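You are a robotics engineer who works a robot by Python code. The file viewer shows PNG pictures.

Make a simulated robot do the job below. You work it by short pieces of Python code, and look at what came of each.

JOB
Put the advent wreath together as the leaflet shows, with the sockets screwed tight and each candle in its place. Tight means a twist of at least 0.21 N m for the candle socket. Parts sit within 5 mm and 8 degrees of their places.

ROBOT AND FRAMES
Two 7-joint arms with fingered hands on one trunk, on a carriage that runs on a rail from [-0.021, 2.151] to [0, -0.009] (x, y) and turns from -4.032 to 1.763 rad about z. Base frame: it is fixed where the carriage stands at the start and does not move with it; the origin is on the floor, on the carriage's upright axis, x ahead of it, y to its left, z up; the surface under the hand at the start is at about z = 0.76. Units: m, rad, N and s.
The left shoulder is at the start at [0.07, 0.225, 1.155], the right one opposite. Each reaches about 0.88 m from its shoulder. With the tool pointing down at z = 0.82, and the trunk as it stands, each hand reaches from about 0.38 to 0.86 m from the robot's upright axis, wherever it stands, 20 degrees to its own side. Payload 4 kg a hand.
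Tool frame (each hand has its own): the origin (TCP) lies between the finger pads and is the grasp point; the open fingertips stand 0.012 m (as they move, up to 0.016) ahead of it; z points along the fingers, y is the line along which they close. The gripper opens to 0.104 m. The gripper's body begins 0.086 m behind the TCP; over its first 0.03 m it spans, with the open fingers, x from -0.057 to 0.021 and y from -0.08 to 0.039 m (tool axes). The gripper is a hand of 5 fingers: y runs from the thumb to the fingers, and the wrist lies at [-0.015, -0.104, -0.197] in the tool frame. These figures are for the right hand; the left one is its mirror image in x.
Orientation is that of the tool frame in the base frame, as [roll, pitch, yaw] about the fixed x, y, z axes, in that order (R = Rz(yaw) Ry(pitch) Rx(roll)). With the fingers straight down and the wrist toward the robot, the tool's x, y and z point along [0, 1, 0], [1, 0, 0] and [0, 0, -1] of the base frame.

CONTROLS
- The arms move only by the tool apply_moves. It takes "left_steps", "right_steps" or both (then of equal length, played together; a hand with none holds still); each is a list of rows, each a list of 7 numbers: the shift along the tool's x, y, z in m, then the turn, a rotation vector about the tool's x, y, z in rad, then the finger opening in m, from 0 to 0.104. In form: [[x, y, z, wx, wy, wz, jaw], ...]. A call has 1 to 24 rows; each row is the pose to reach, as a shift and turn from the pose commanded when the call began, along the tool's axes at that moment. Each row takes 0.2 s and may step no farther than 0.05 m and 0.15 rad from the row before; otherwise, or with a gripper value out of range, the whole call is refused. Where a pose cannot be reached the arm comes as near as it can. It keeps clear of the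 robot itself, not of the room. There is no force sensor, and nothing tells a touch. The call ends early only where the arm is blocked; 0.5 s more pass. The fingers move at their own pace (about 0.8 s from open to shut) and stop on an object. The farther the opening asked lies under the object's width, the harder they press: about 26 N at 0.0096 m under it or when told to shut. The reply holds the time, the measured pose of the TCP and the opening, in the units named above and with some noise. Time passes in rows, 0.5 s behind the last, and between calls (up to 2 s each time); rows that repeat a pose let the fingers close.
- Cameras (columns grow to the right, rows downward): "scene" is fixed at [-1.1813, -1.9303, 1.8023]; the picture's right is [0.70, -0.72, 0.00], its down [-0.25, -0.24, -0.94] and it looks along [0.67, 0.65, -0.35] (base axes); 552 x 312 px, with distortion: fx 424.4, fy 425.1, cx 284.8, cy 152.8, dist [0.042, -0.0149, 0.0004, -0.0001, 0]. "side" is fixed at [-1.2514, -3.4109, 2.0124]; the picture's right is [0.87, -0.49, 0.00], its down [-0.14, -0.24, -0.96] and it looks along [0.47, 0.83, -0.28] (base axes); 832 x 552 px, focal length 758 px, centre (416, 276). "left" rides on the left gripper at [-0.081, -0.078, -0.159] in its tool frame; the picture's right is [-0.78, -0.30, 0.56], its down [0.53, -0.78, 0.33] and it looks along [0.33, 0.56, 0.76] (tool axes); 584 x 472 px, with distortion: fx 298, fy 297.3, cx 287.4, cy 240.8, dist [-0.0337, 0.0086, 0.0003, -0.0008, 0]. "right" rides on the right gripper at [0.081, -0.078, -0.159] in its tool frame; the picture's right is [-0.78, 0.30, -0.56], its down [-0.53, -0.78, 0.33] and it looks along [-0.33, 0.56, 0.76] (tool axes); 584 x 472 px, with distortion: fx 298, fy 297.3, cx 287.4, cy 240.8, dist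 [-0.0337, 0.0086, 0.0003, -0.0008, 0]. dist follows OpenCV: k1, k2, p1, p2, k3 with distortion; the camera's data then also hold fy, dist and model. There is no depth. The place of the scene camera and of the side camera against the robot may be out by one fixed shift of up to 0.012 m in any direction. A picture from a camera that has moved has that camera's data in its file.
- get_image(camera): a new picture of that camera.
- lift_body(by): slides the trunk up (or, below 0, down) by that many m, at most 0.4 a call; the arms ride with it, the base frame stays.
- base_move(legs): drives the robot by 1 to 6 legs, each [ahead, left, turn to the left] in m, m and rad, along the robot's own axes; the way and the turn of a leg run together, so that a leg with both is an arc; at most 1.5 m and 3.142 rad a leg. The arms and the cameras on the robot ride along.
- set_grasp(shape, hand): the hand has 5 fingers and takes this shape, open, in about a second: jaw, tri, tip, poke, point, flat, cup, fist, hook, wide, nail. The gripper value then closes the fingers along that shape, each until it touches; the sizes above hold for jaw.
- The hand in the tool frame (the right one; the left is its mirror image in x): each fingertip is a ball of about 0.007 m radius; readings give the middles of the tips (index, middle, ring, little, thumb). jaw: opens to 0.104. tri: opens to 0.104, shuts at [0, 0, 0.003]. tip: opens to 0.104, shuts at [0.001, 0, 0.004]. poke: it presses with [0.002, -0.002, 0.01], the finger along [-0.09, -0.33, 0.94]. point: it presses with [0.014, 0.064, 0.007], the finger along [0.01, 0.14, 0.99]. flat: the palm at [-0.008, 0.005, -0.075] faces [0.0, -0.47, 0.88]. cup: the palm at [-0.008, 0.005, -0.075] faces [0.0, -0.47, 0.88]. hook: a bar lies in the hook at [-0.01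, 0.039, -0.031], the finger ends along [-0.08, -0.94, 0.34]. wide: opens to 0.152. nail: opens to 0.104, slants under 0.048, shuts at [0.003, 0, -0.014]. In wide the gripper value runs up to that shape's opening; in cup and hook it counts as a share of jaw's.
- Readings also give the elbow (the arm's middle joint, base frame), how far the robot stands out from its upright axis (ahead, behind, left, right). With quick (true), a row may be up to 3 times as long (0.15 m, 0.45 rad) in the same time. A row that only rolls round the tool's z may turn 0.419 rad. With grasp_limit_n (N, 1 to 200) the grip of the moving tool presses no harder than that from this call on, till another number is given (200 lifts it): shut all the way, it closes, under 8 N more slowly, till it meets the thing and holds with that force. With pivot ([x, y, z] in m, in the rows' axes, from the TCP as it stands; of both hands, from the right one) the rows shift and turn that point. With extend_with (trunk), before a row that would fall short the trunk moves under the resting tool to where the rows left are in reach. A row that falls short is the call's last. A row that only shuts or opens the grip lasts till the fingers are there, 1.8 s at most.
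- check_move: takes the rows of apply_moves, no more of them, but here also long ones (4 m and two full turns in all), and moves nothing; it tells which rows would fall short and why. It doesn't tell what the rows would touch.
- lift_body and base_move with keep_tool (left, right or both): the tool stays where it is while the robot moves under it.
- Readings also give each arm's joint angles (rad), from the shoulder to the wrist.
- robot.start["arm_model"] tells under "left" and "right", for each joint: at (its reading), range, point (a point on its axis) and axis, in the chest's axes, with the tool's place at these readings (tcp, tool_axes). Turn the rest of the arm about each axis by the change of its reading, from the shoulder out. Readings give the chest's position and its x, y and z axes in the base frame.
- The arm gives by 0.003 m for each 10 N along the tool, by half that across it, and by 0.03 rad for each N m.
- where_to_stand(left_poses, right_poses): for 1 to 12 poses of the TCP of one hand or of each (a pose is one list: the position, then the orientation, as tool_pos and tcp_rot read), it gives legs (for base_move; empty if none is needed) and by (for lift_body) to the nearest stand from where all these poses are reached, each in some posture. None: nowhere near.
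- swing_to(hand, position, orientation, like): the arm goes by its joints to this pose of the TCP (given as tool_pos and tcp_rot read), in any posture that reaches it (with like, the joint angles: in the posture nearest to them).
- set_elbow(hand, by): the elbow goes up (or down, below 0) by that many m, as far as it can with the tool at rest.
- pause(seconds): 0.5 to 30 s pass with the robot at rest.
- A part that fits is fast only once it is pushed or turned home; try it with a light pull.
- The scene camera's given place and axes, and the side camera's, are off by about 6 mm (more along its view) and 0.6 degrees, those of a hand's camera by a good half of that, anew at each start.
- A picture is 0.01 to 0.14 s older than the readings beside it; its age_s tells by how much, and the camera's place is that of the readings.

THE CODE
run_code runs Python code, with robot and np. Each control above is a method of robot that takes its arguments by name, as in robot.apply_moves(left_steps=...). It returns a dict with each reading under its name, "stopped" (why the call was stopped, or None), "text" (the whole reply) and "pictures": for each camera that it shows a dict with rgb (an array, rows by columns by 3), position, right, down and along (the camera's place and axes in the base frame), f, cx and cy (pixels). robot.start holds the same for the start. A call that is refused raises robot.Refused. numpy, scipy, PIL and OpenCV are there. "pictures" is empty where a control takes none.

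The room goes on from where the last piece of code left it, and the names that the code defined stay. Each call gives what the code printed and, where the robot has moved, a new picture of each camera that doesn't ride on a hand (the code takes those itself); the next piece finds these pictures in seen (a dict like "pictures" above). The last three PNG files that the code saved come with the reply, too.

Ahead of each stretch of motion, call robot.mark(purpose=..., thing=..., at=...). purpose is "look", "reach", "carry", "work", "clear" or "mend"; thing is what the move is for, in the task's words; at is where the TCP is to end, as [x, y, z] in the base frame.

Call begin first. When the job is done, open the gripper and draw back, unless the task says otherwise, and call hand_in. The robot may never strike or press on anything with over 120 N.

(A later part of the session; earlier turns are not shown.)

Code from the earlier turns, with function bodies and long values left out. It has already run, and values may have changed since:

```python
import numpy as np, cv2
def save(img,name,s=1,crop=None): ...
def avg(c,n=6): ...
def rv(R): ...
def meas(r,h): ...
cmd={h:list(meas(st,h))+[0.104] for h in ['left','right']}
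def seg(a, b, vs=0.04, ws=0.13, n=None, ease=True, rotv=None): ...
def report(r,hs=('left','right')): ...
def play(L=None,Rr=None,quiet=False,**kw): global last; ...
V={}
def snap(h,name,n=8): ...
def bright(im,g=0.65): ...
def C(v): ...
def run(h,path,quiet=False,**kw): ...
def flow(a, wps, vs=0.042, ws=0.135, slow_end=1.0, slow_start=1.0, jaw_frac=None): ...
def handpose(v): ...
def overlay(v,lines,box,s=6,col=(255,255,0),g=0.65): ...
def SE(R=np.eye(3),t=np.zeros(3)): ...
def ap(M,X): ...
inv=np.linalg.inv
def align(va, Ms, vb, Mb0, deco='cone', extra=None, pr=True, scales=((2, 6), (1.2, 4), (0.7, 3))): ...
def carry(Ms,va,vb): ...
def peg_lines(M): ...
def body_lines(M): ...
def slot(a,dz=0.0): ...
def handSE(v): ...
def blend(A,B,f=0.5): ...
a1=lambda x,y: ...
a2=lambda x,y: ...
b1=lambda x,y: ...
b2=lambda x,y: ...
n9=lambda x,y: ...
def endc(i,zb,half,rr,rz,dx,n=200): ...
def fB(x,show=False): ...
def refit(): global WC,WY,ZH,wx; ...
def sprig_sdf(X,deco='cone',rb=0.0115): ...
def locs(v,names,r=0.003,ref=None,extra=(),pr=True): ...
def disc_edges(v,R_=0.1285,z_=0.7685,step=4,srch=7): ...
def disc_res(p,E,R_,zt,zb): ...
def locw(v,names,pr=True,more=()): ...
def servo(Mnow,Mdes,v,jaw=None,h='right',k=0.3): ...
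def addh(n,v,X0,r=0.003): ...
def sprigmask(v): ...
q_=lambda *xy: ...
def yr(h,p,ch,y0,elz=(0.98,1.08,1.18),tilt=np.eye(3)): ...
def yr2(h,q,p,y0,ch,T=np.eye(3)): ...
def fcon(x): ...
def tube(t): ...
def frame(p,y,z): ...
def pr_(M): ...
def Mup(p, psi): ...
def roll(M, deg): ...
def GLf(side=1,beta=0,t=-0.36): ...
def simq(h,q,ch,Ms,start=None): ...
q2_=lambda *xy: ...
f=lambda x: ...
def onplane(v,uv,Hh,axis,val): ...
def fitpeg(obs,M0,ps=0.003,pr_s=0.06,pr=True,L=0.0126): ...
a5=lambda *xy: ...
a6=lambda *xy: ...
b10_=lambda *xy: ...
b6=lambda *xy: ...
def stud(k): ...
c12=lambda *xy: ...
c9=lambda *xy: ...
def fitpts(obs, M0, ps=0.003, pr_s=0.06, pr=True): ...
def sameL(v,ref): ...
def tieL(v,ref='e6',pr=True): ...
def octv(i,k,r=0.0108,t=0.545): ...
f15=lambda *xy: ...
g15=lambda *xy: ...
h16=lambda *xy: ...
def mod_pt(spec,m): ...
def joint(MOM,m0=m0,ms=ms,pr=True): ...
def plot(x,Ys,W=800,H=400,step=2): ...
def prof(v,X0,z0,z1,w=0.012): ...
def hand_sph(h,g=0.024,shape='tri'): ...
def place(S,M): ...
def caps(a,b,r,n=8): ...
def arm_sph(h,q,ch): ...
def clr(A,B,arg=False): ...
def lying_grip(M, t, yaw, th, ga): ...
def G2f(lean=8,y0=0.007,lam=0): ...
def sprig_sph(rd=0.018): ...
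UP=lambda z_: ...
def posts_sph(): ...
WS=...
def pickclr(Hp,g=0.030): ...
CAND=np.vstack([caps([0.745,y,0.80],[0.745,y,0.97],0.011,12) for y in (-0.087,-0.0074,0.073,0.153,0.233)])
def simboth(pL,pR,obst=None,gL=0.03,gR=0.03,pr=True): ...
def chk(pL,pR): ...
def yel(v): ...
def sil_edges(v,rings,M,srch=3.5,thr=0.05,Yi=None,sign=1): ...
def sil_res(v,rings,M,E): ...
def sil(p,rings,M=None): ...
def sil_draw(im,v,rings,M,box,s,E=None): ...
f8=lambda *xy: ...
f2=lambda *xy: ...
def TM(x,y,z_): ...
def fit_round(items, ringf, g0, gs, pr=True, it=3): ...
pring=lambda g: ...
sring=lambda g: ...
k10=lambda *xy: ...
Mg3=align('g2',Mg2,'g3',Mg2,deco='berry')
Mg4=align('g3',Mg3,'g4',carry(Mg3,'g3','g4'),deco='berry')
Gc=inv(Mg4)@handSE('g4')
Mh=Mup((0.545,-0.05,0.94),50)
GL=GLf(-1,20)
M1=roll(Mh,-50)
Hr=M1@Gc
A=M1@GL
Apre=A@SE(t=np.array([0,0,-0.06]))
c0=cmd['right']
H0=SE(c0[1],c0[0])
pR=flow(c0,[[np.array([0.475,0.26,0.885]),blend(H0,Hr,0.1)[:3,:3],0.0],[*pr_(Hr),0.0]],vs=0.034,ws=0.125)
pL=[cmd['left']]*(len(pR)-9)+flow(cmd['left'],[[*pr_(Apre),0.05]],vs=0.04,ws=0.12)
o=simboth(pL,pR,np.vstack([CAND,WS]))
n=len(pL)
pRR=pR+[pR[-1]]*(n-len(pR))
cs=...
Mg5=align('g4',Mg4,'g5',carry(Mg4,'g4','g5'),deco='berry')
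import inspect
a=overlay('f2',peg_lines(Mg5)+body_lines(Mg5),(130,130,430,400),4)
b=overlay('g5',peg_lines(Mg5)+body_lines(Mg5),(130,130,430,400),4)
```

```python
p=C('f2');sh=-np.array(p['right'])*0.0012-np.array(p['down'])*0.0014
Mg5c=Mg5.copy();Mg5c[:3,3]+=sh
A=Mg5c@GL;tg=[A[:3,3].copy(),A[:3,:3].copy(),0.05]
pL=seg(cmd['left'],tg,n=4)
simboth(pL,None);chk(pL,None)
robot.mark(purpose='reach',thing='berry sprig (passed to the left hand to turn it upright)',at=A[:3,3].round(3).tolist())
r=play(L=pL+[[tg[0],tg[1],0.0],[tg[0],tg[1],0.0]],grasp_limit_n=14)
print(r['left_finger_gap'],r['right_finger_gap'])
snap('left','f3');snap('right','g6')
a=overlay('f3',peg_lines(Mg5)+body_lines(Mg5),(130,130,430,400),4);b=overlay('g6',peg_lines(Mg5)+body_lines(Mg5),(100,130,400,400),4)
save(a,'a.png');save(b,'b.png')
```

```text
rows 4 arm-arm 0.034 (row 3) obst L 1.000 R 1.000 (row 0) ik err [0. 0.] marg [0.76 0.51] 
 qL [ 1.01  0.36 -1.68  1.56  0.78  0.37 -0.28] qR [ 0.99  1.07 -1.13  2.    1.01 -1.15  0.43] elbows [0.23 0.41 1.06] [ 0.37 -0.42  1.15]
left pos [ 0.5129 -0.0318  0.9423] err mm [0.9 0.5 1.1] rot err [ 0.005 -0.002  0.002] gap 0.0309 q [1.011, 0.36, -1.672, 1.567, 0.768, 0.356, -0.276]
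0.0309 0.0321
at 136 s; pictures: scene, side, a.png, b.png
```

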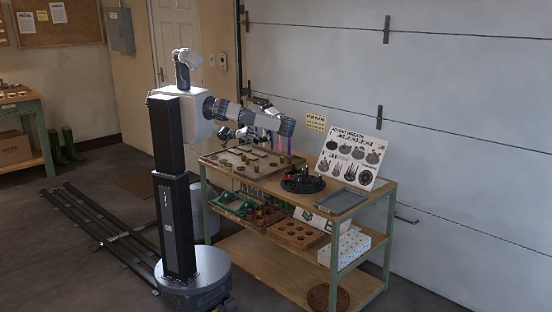

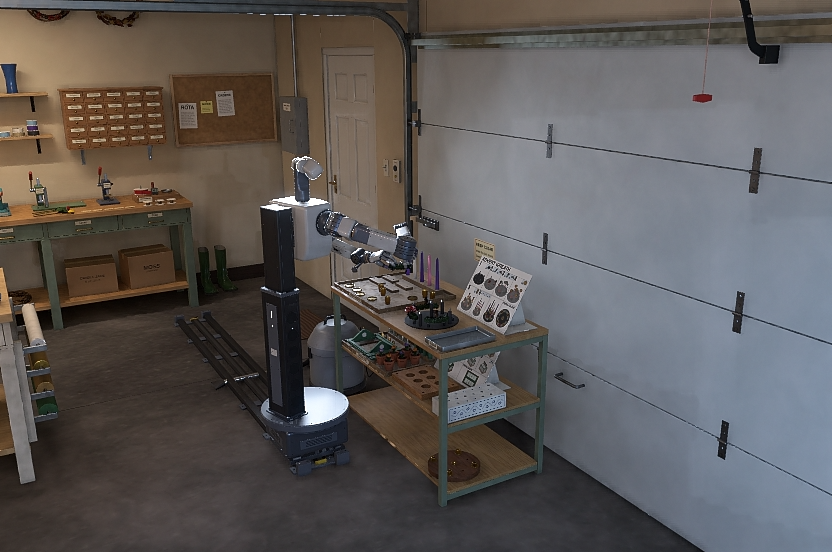

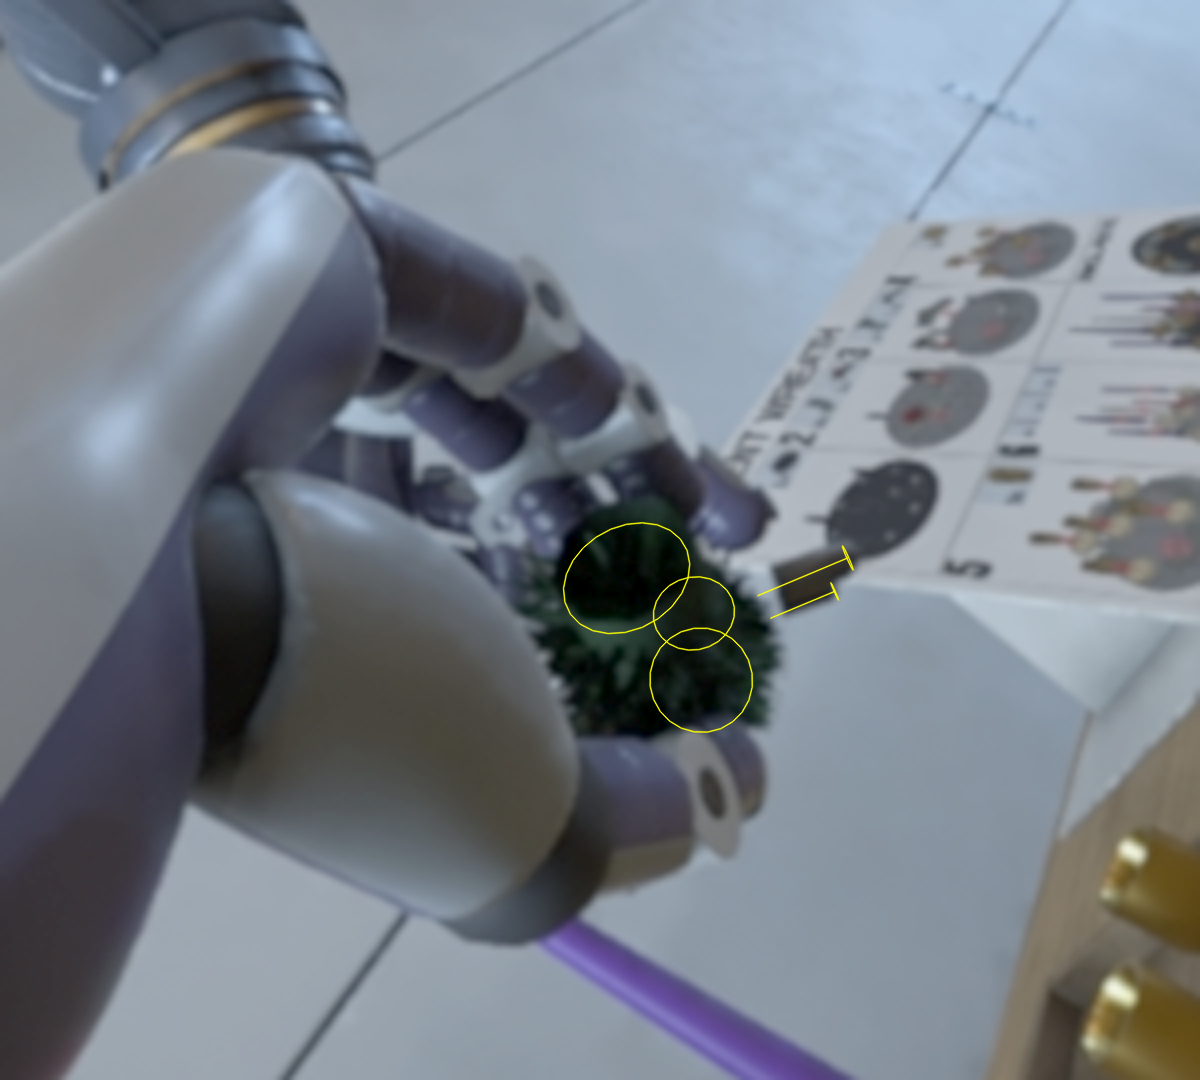

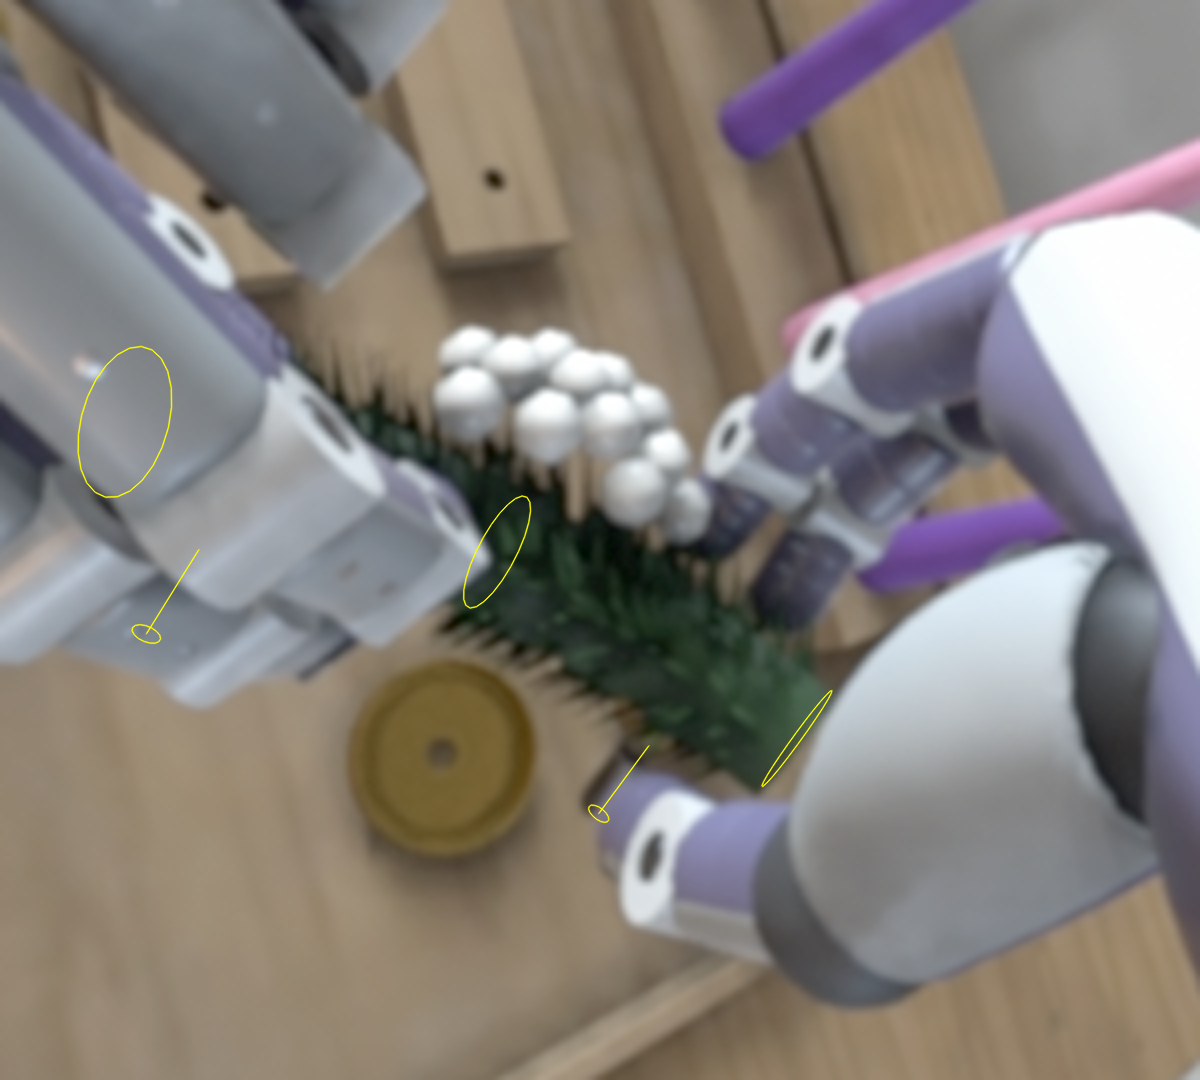

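```python
c=cmd['right'];a0=[c[0].copy(),c[1].copy(),0.05];b0=[c[0]-c[1][:,2]*0.07,c[1].copy(),0.056]
pR=[a0]+seg(a0,b0,n=3)
simboth(None,pR);chk(None,pR)
robot.mark(purpose='clear',thing='berry sprig (left hand holds it now)',at=b0[0].round(3).tolist())
r=play(Rr=pR)
print(r['left_finger_gap'])
snap('left','f4');snap('right','g7')
a=overlay('f4',peg_lines(Mg5)+body_lines(Mg5),(200,200,400,400),6);b=overlay('g7',peg_lines(Mg5)+body_lines(Mg5),(130,160,380,400),5)
save(a,'a.png');save(b,'b.png')
```

```text
rows 4 arm-arm 0.045 (row 0) obst L 1.000 R 1.000 (row 0) ik err [0. 0.] marg [0.76 0.49] 
 qL [ 1.01  0.36 -1.68  1.56  0.77  0.36 -0.27] qR [ 1.12  1.04 -1.07  2.02  1.13 -1.3   0.42] elbows [0.23 0.41 1.06] [ 0.38 -0.42  1.17]
right pos [ 0.5719 -0.0699  1.0172] err mm [0.  0.8 1.6] rot err [-0.003 -0.     0.004] gap 0.0551 q [1.119, 1.04, -1.052, 2.019, 1.133, -1.312, 0.417]
0.0301
at 138 s; pictures: scene, side, a.png, b.png
```

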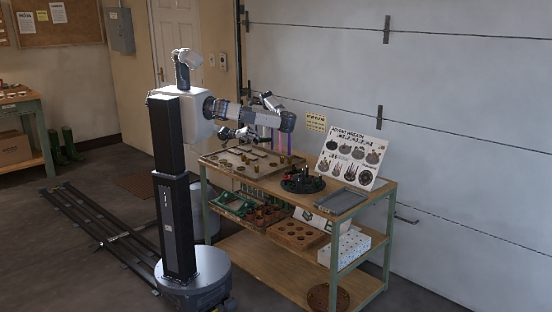

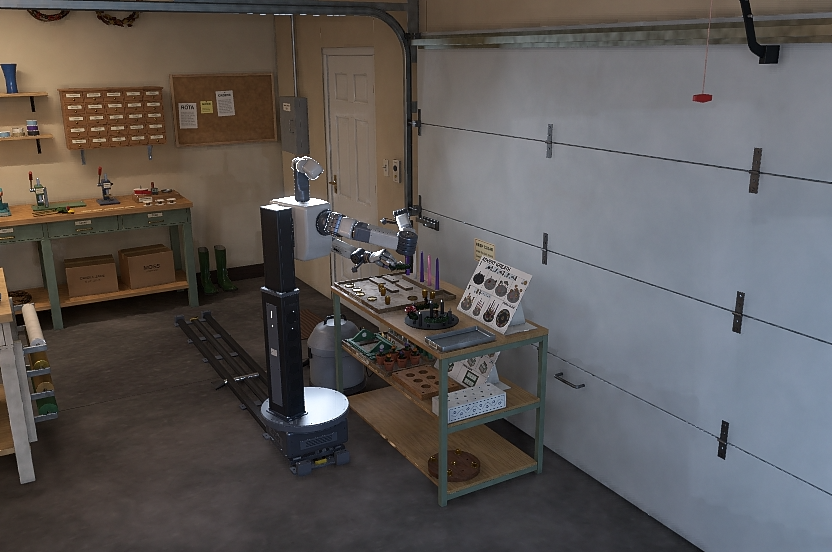

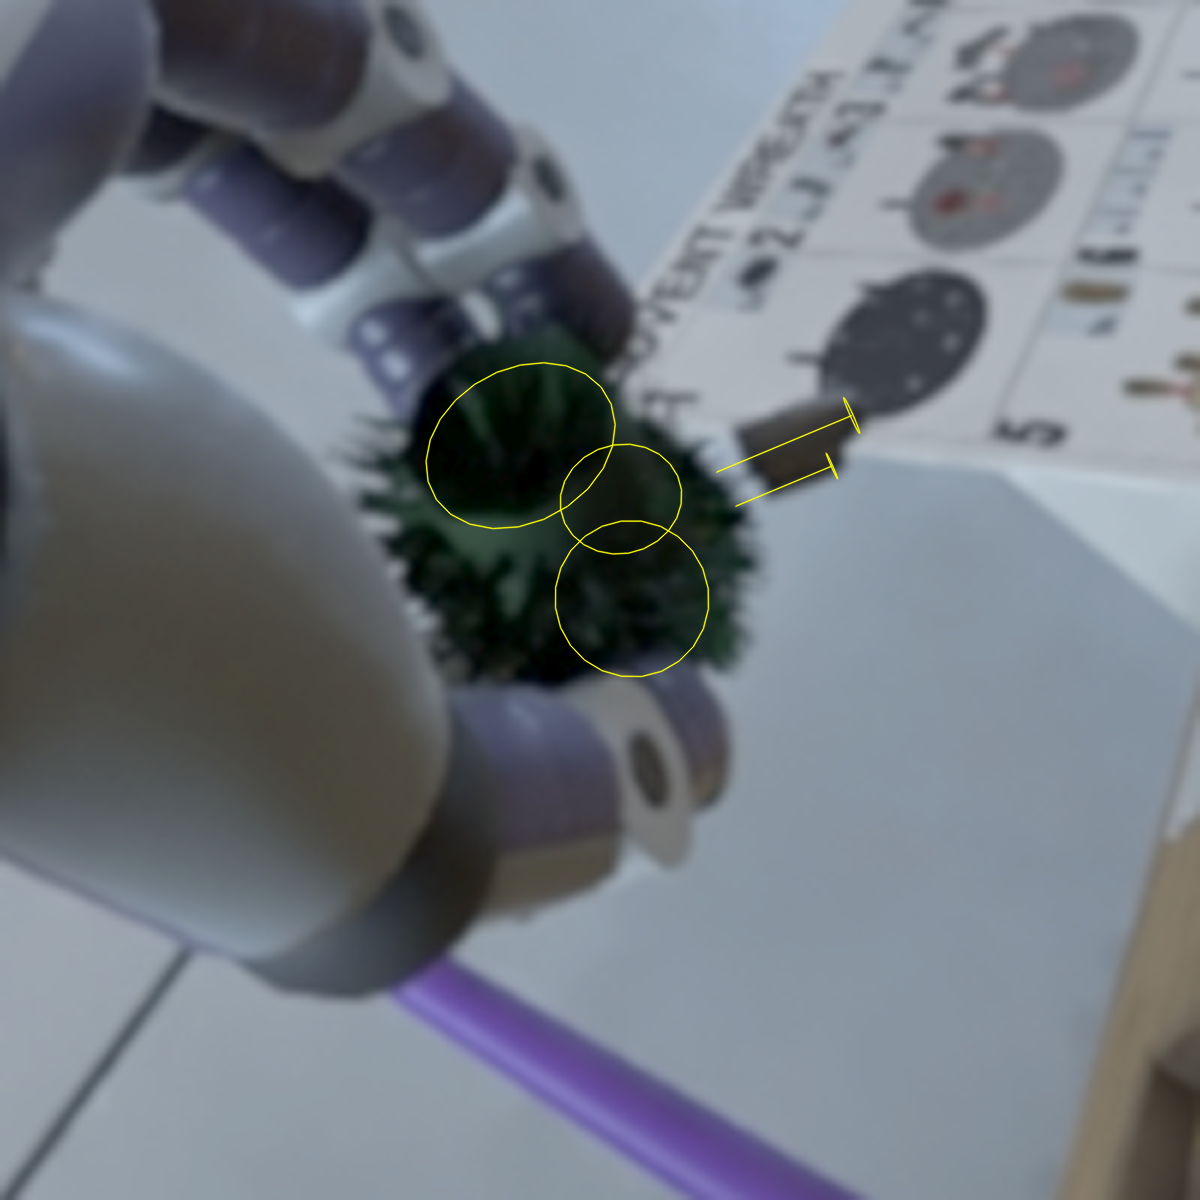

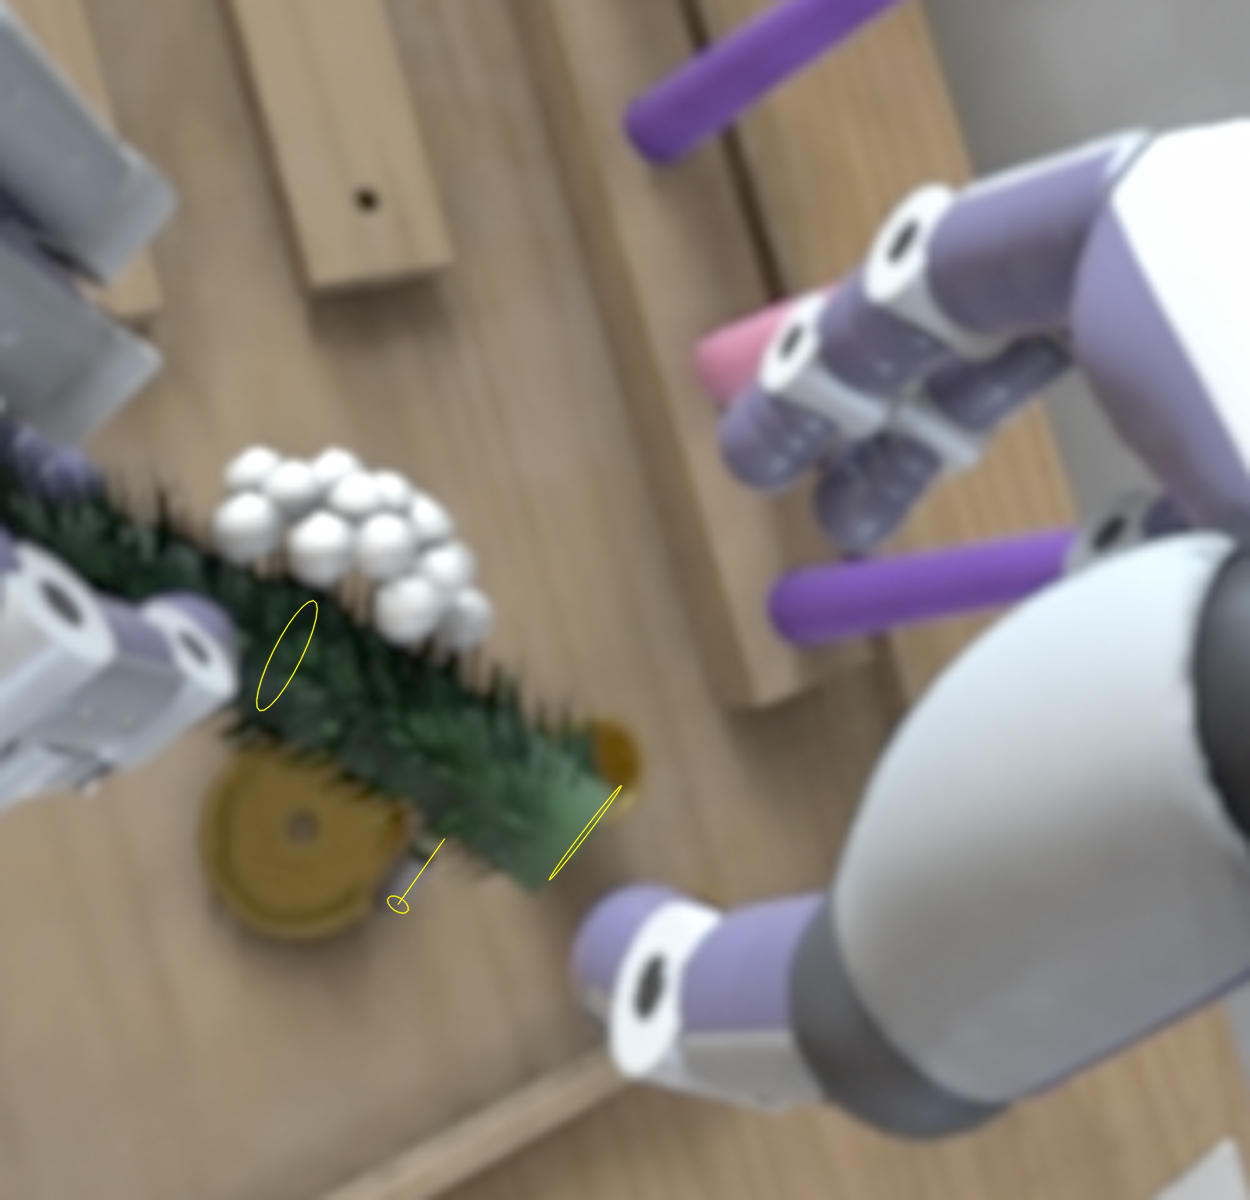

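```python
M4=Mg5.copy();M4[:3,3]+=sh*0.5
GLc=inv(M4)@handSE('f4');print(np.round(GLc,4))
for lean in (0,5,8):
    for y0 in (0.007,):
        H=slot(0,-0.0127)@G2f(lean,y0)
        print(lean,y0,'clr at slot',[round(clr(place(hand_sph('right',g),H),WS),4) for g in (0.023,0.033,0.039)])
H=Mh@GLc;tL=[H[:3,3].copy(),H[:3,:3].copy(),0.0]
H=Mh@G2f(5,0.007)@TM(0,0,-0.065);tR=[H[:3,3].copy(),H[:3,:3].copy(),0.066]
pL=seg(cmd['left'],tL);pR=seg(cmd['right'],tR,n=len(pL));print(tL[0],tR[0],cmd['right'][0])
o=simboth(pL,pR,CAND);print(o[:,0].round(3))
```

```text
[[-0.1176  0.935  -0.3346  0.0006]
 [ 0.3173  0.3547  0.8795 -0.0363]
 [ 0.941  -0.0027 -0.3384  0.0329]
 [ 0.      0.      0.      1.    ]]
0 0.007 clr at slot [np.float64(0.0225), np.float64(0.0225), np.float64(0.0225)]
5 0.007 clr at slot [np.float64(0.0199), np.float64(0.0199), np.float64(0.0199)]
8 0.007 clr at slot [np.float64(0.0185), np.float64(0.0185), np.float64(0.0185)]
[ 0.512  -0.0329  0.9419] [ 0.5448 -0.0611  1.0058] [ 0.5719 -0.0707  1.0156]
rows 9 arm-arm 0.044 (row 8) obst L 0.204 R 0.132 (row 0) ik err [0.0002 0.0002] marg [0.74 0.36] 
 qL [ 0.99  0.35 -1.57  1.78  0.4  -0.24 -0.74] qR [ 0.96  1.19 -1.02  2.15  1.12 -0.98  0.39] elbows [0.23 0.41 1.06] [ 0.34 -0.45  1.16]
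[0.061 0.059 0.056 0.053 0.05  0.048 0.046 0.045 0.044]
at 138 s; pictures: none, as the robot has not moved
```

```python
chk(pL,pR)
robot.mark(purpose='carry',thing='berry sprig (turned upright for the back slot)',at=tL[0].round(3).tolist())
r=play(L=pL,Rr=pR)
snap('left','f5');snap('right','g8')
M5=handSE('f5')@inv(GLc)
a=overlay('f5',peg_lines(M5)+body_lines(M5),(200,200,400,400),6);b=overlay('g8',peg_lines(M5)+body_lines(M5),(150,180,400,420),5)
save(a,'a.png');save(b,'b.png')
```

```text
left pos [ 0.512  -0.0308  0.9426] err mm [-0.   2.1  0.7] rot err [0.004 0.004 0.006] gap 0.03 q [0.988, 0.349, -1.564, 1.787, 0.396, -0.26, -0.735]
right pos [ 0.5448 -0.0619  1.007 ] err mm [-0.  -0.8  1.2] rot err [-0.001 -0.003  0.003] gap 0.0658 q [0.963, 1.192, -1.012, 2.157, 1.126, -0.984, 0.386]
at 140 s; pictures: scene, side, a.png, b.png
```

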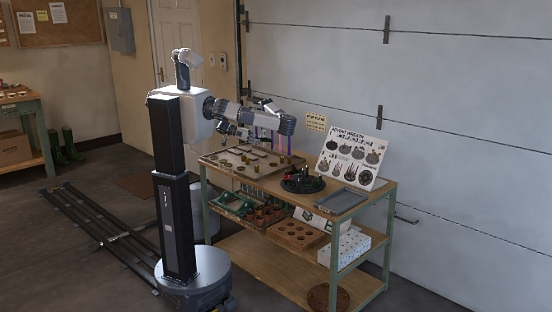

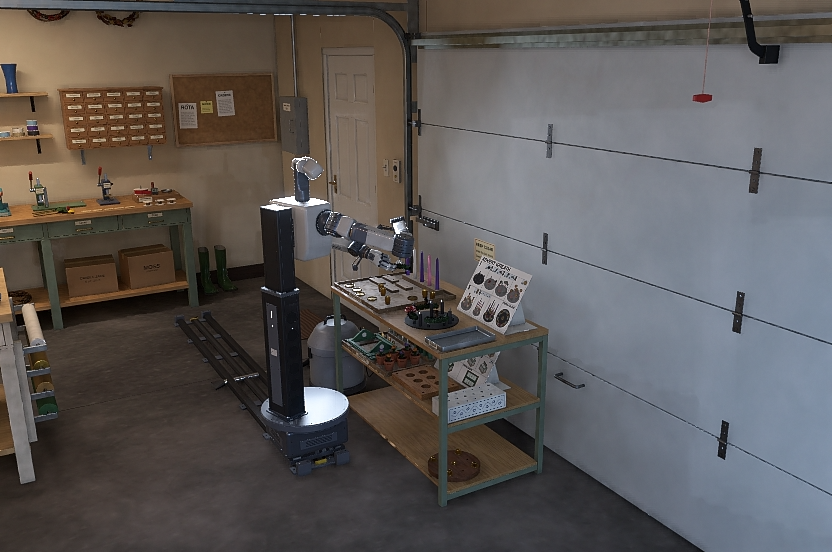

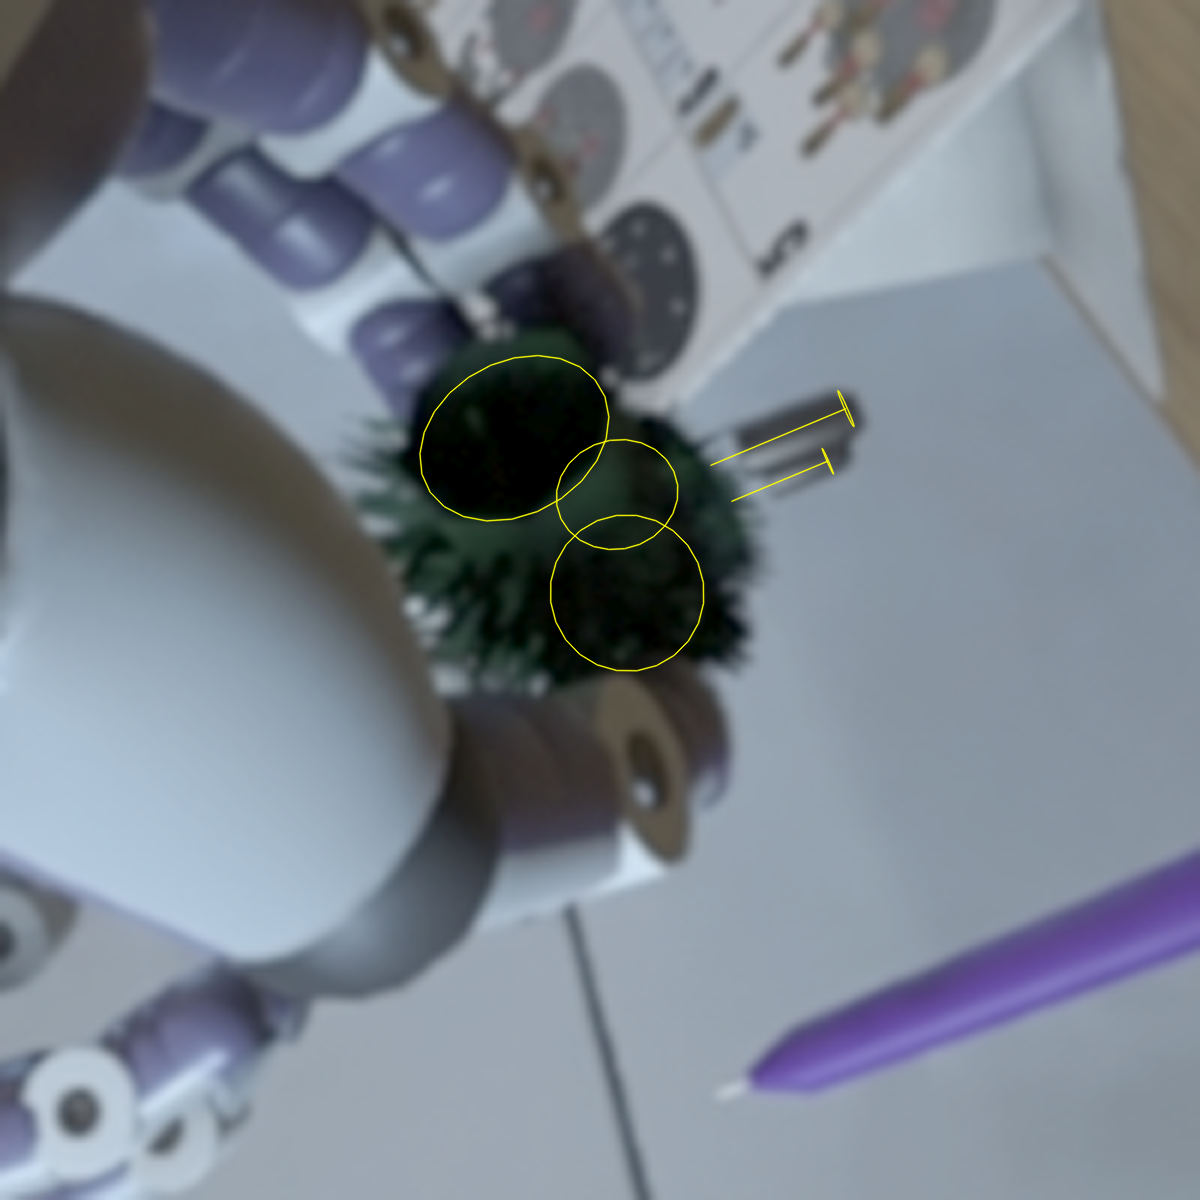

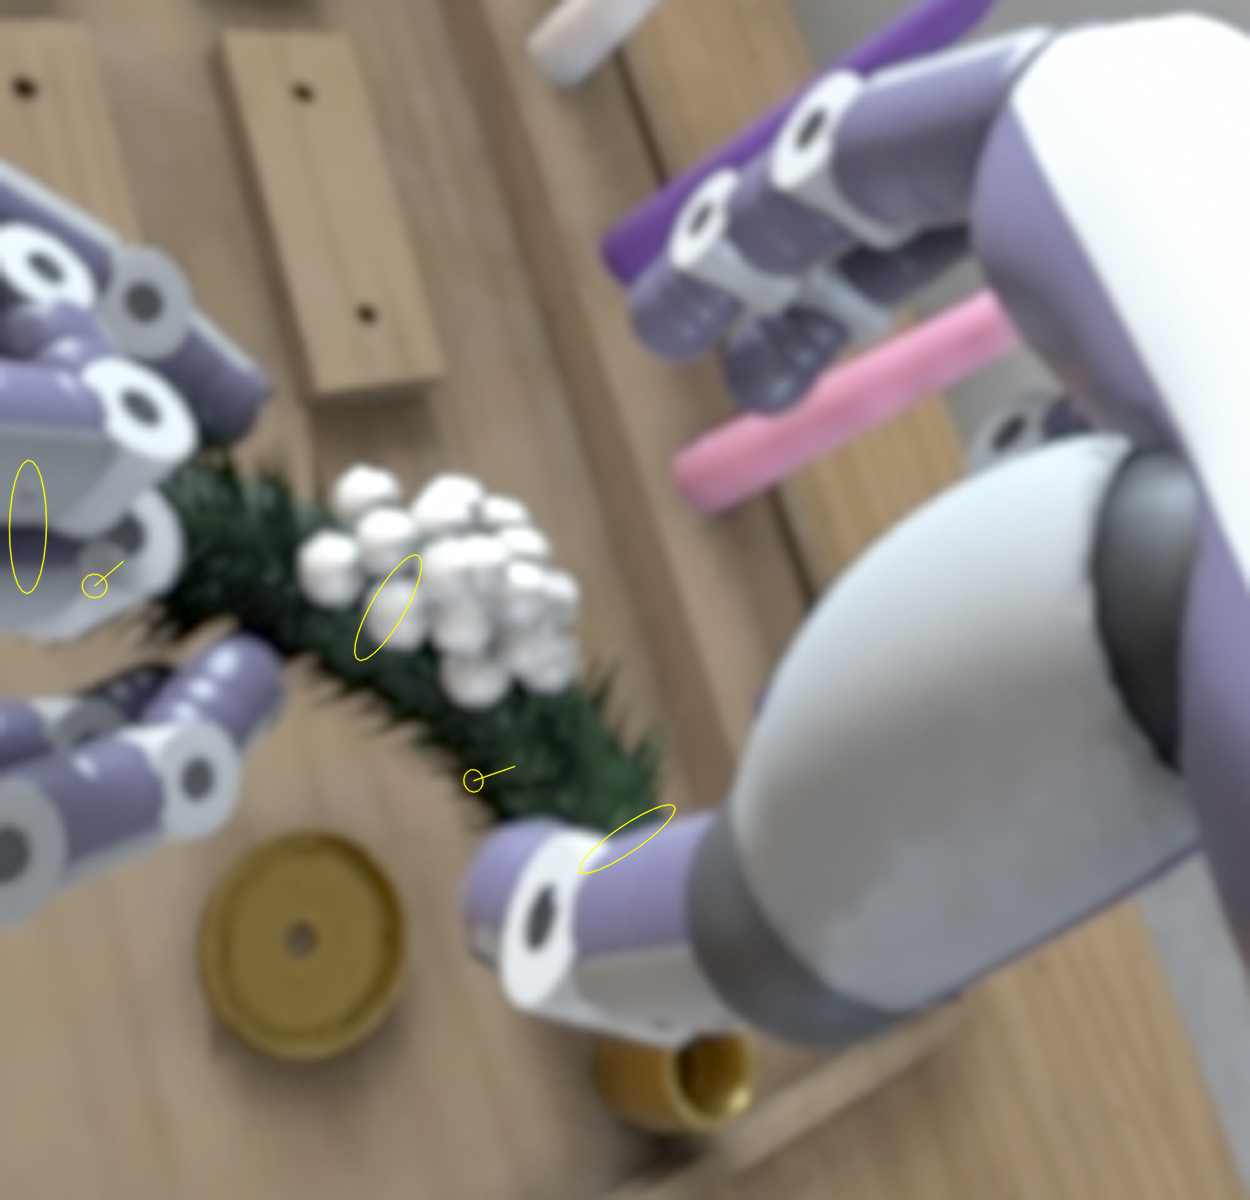

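```python
H=M5@G2f(5,0.007);tR=[H[:3,3].copy()-np.array([0,-0.0004,0.0008]),H[:3,:3].copy(),0.062]
pR=seg(cmd['right'],tR,n=4)
o=simboth(None,pR);print(o[:,0].round(3));chk(None,pR)
robot.mark(purpose='reach',thing='berry sprig (grip from above)',at=tR[0].round(3).tolist())
r=play(Rr=pR+[[tR[0],tR[1],0.0],[tR[0],tR[1],0.0]],grasp_limit_n=16)
print(r['left_finger_gap'],r['right_finger_gap'],r['right_fingertips'])
snap('left','f6');snap('right','g9')
M6=handSE('f6')@inv(GLc)
a=overlay('f6',peg_lines(M6)+body_lines(M6),(200,200,400,400),6);b=overlay('g9',peg_lines(M6)+body_lines(M6),(130,160,400,400),5)
save(a,'a.png');save(b,'b.png')
```

```text
rows 4 arm-arm 0.016 (row 2) obst L 1.000 R 1.000 (row 0) ik err [0. 0.] marg [0.74 0.37] 
 qL [ 0.99  0.35 -1.57  1.78  0.4  -0.24 -0.74] qR [ 0.85  1.14 -1.08  2.08  0.99 -0.85  0.39] elbows [0.23 0.41 1.06] [ 0.34 -0.45  1.14]
[0.034 0.022 0.016 0.016]
right pos [ 0.5466 -0.0523  0.9406] err mm [-0.9  1.9  1.8] rot err [-0.003  0.001  0.003] gap 0.0316 q [0.859, 1.143, -1.098, 2.082, 0.986, -0.846, 0.394]
0.03 0.0316 [[0.008, 0.0223, 0.004], [-0.0085, 0.0218, 0.0033], [-0.0247, -0.0075, -0.0623], [-0.0355, -0.0085, -0.0675], [0.0, -0.0246, 0.003]]
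at 144 s; pictures: scene, side, a.png, b.png
```

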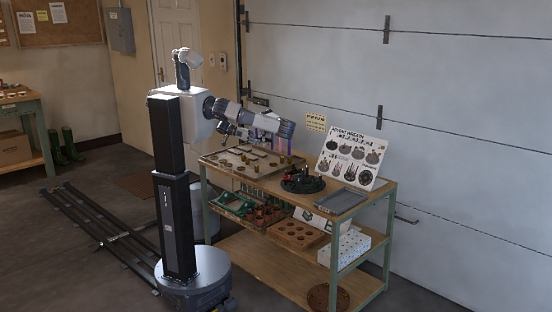

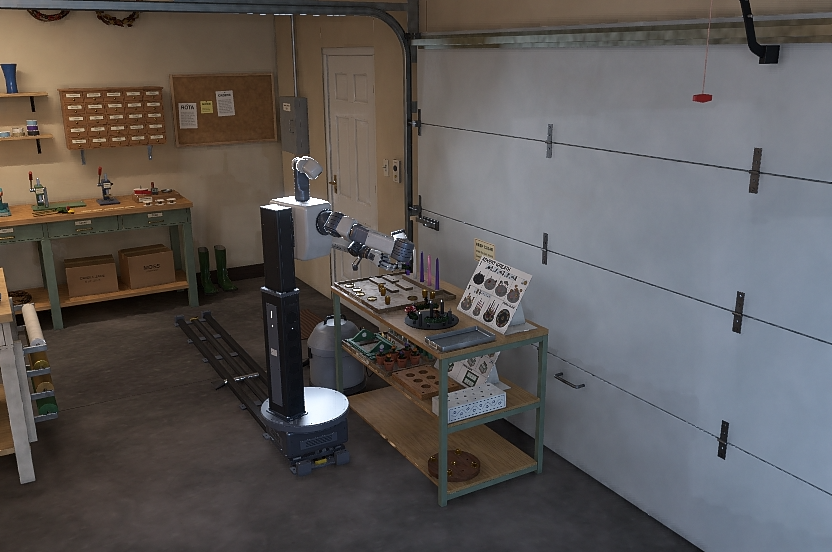

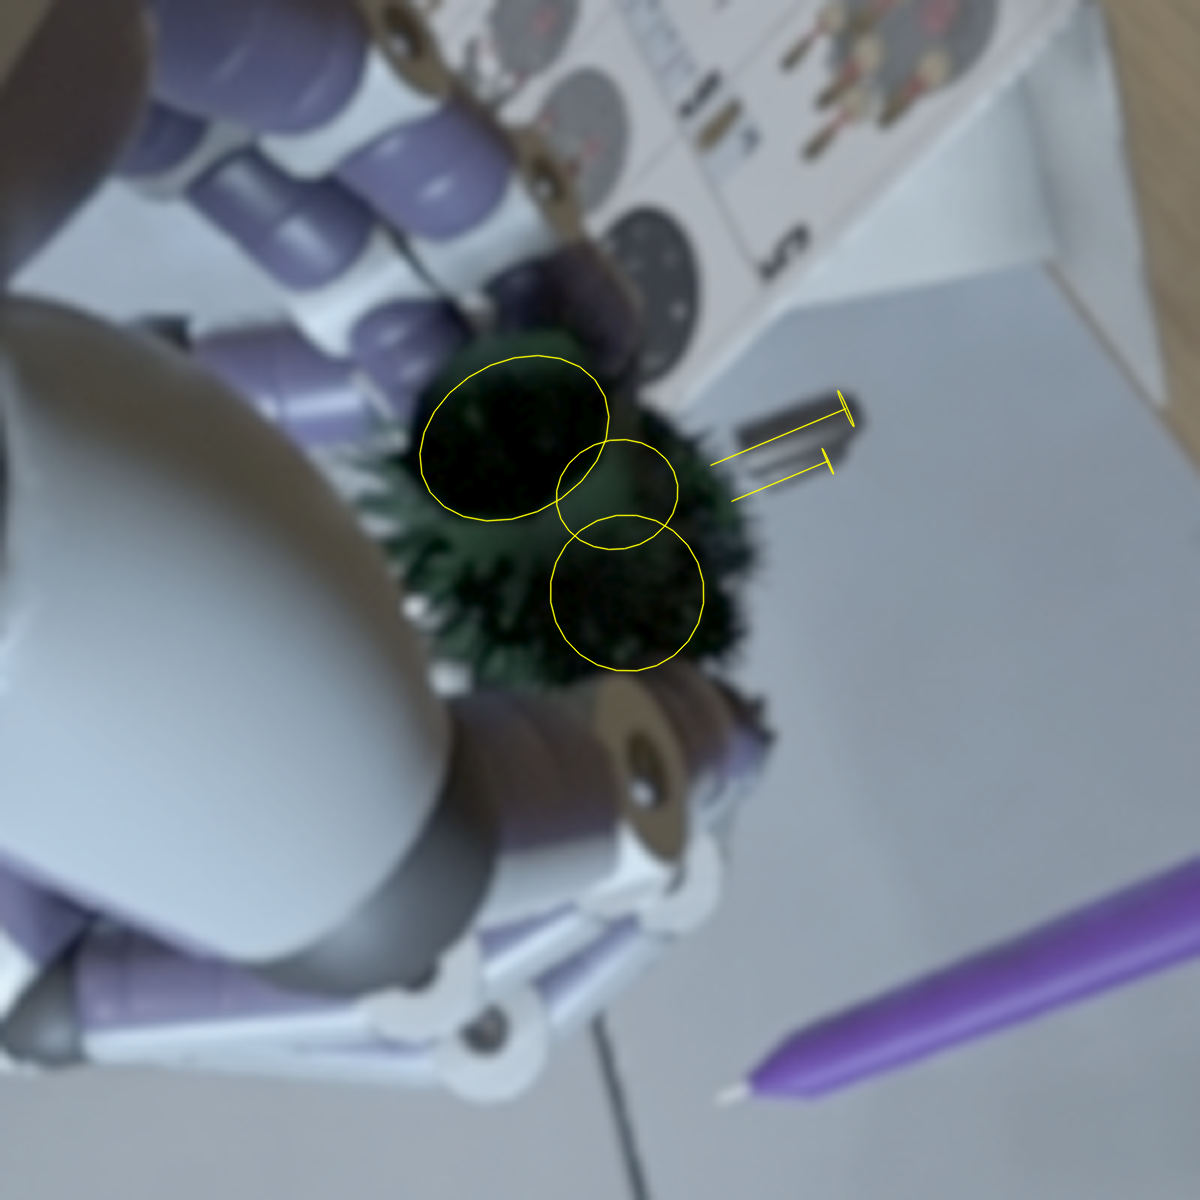

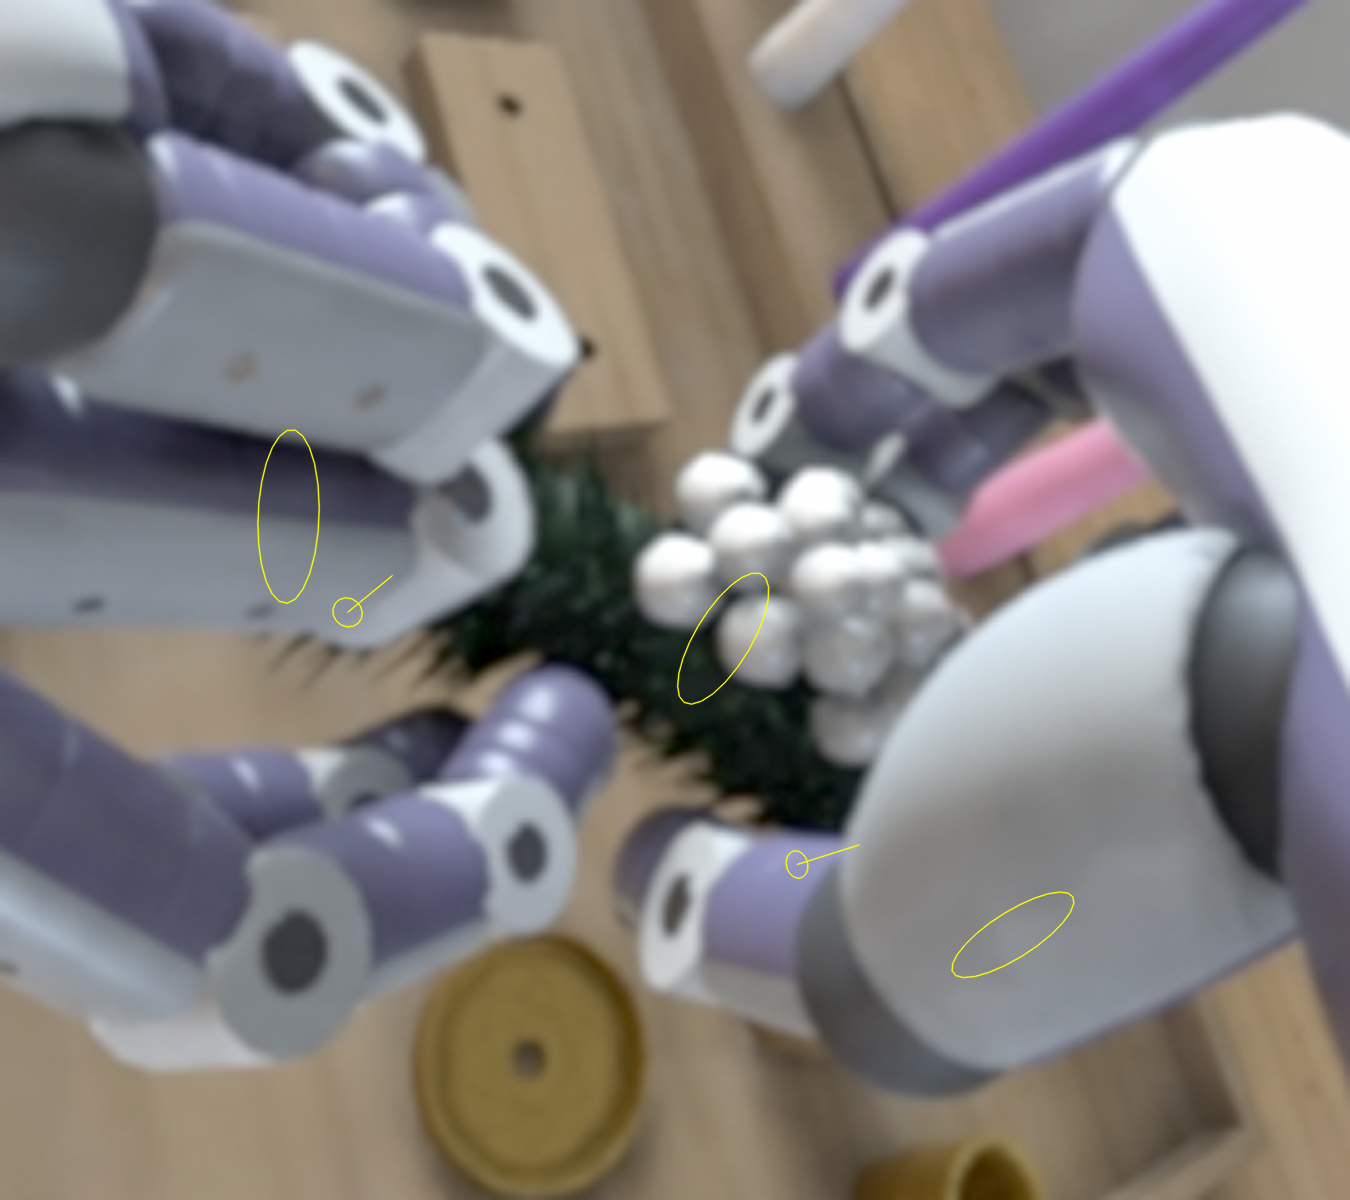

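```python
c=cmd['left'];print(V['e6']['cmd'],c, c[0]-c[1][:,2]*0.065, np.degrees(rv(V['e6']['cmd'][1]@c[1].T)))
print([k for k in V if V[k]['hand']=='left'])
for k in V:
    if V[k]['hand']=='left' and 'cmd' in V[k]: print(k,np.round(V[k]['cmd'][0],3),np.round(rv(V[k]['cmd'][1]),2))
save(bright(V['e6']['rgb']),'a.png',2);save(bright(V['f6']['rgb']),'b.png',2)
```

```text
[array([ 0.4504, -0.0429,  0.9637]), array([[ 0.3256, -0.2332,  0.9163],
       [-0.1147, -0.9717, -0.2066],
       [ 0.9385, -0.0379, -0.3431]])] [array([ 0.512 , -0.0329,  0.9419]), array([[ 0.3187, -0.3293,  0.8888],
       [-0.1139, -0.9442, -0.309 ],
       [ 0.941 , -0.0027, -0.3384]]), 0.0] [ 0.4543 -0.0128  0.9639] [ 2.0181 -0.2767  5.7347]
['l0', 'l1', 'l2', 'e1', 'e2', 'e3', 'e4', 'e5', 'e6', 'e7', 'e8', 'e9', 'e10', 'e11', 'e12', 'f1', 'f2', 'f3', 'f4', 'f5', 'f6']
l1 [0.52 0.35 0.95] [2.78 1.47 0.  ]
l2 [0.398 0.488 0.95 ] [-2.53 -1.86 -0.  ]
e1 [ 0.484 -0.004  0.96 ] [1.81 0.63 0.28]
e2 [ 0.512 -0.053  0.938] [1.81 0.61 0.28]
e3 [ 0.512 -0.053  0.938] [1.81 0.61 0.28]
e4 [ 0.51  -0.056  0.941] [ 2.47 -0.33  1.74]
e5 [ 0.51  -0.056  0.941] [ 2.47 -0.33  1.74]
e6 [ 0.45  -0.043  0.964] [ 2.47 -0.33  1.74]
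e7 [ 0.45  -0.043  0.964] [ 2.47 -0.33  1.74]
e8 [ 0.45  -0.043  0.964] [ 2.47 -0.33  1.74]
e9 [ 0.45  -0.043  0.964] [ 2.47 -0.33  1.74]
e10 [ 0.45  -0.043  0.964] [ 2.47 -0.33  1.74]
e11 [ 0.45  -0.043  0.964] [ 2.47 -0.33  1.74]
e12 [ 0.45  -0.043  0.964] [ 2.47 -0.33  1.74]
f1 [0.32 0.21 0.95] [2.16 0.71 1.09]
f2 [0.475 0.004 0.968] [2.17 0.21 0.86]
f3 [ 0.512 -0.032  0.941] [2.16 0.23 0.85]
f4 [ 0.512 -0.032  0.941] [2.16 0.23 0.85]
f5 [ 0.512 -0.033  0.942] [ 2.39 -0.41  1.68]
f6 [ 0.512 -0.033  0.942] [ 2.39 -0.41  1.68]
at 144 s; pictures: a.png, b.png
```

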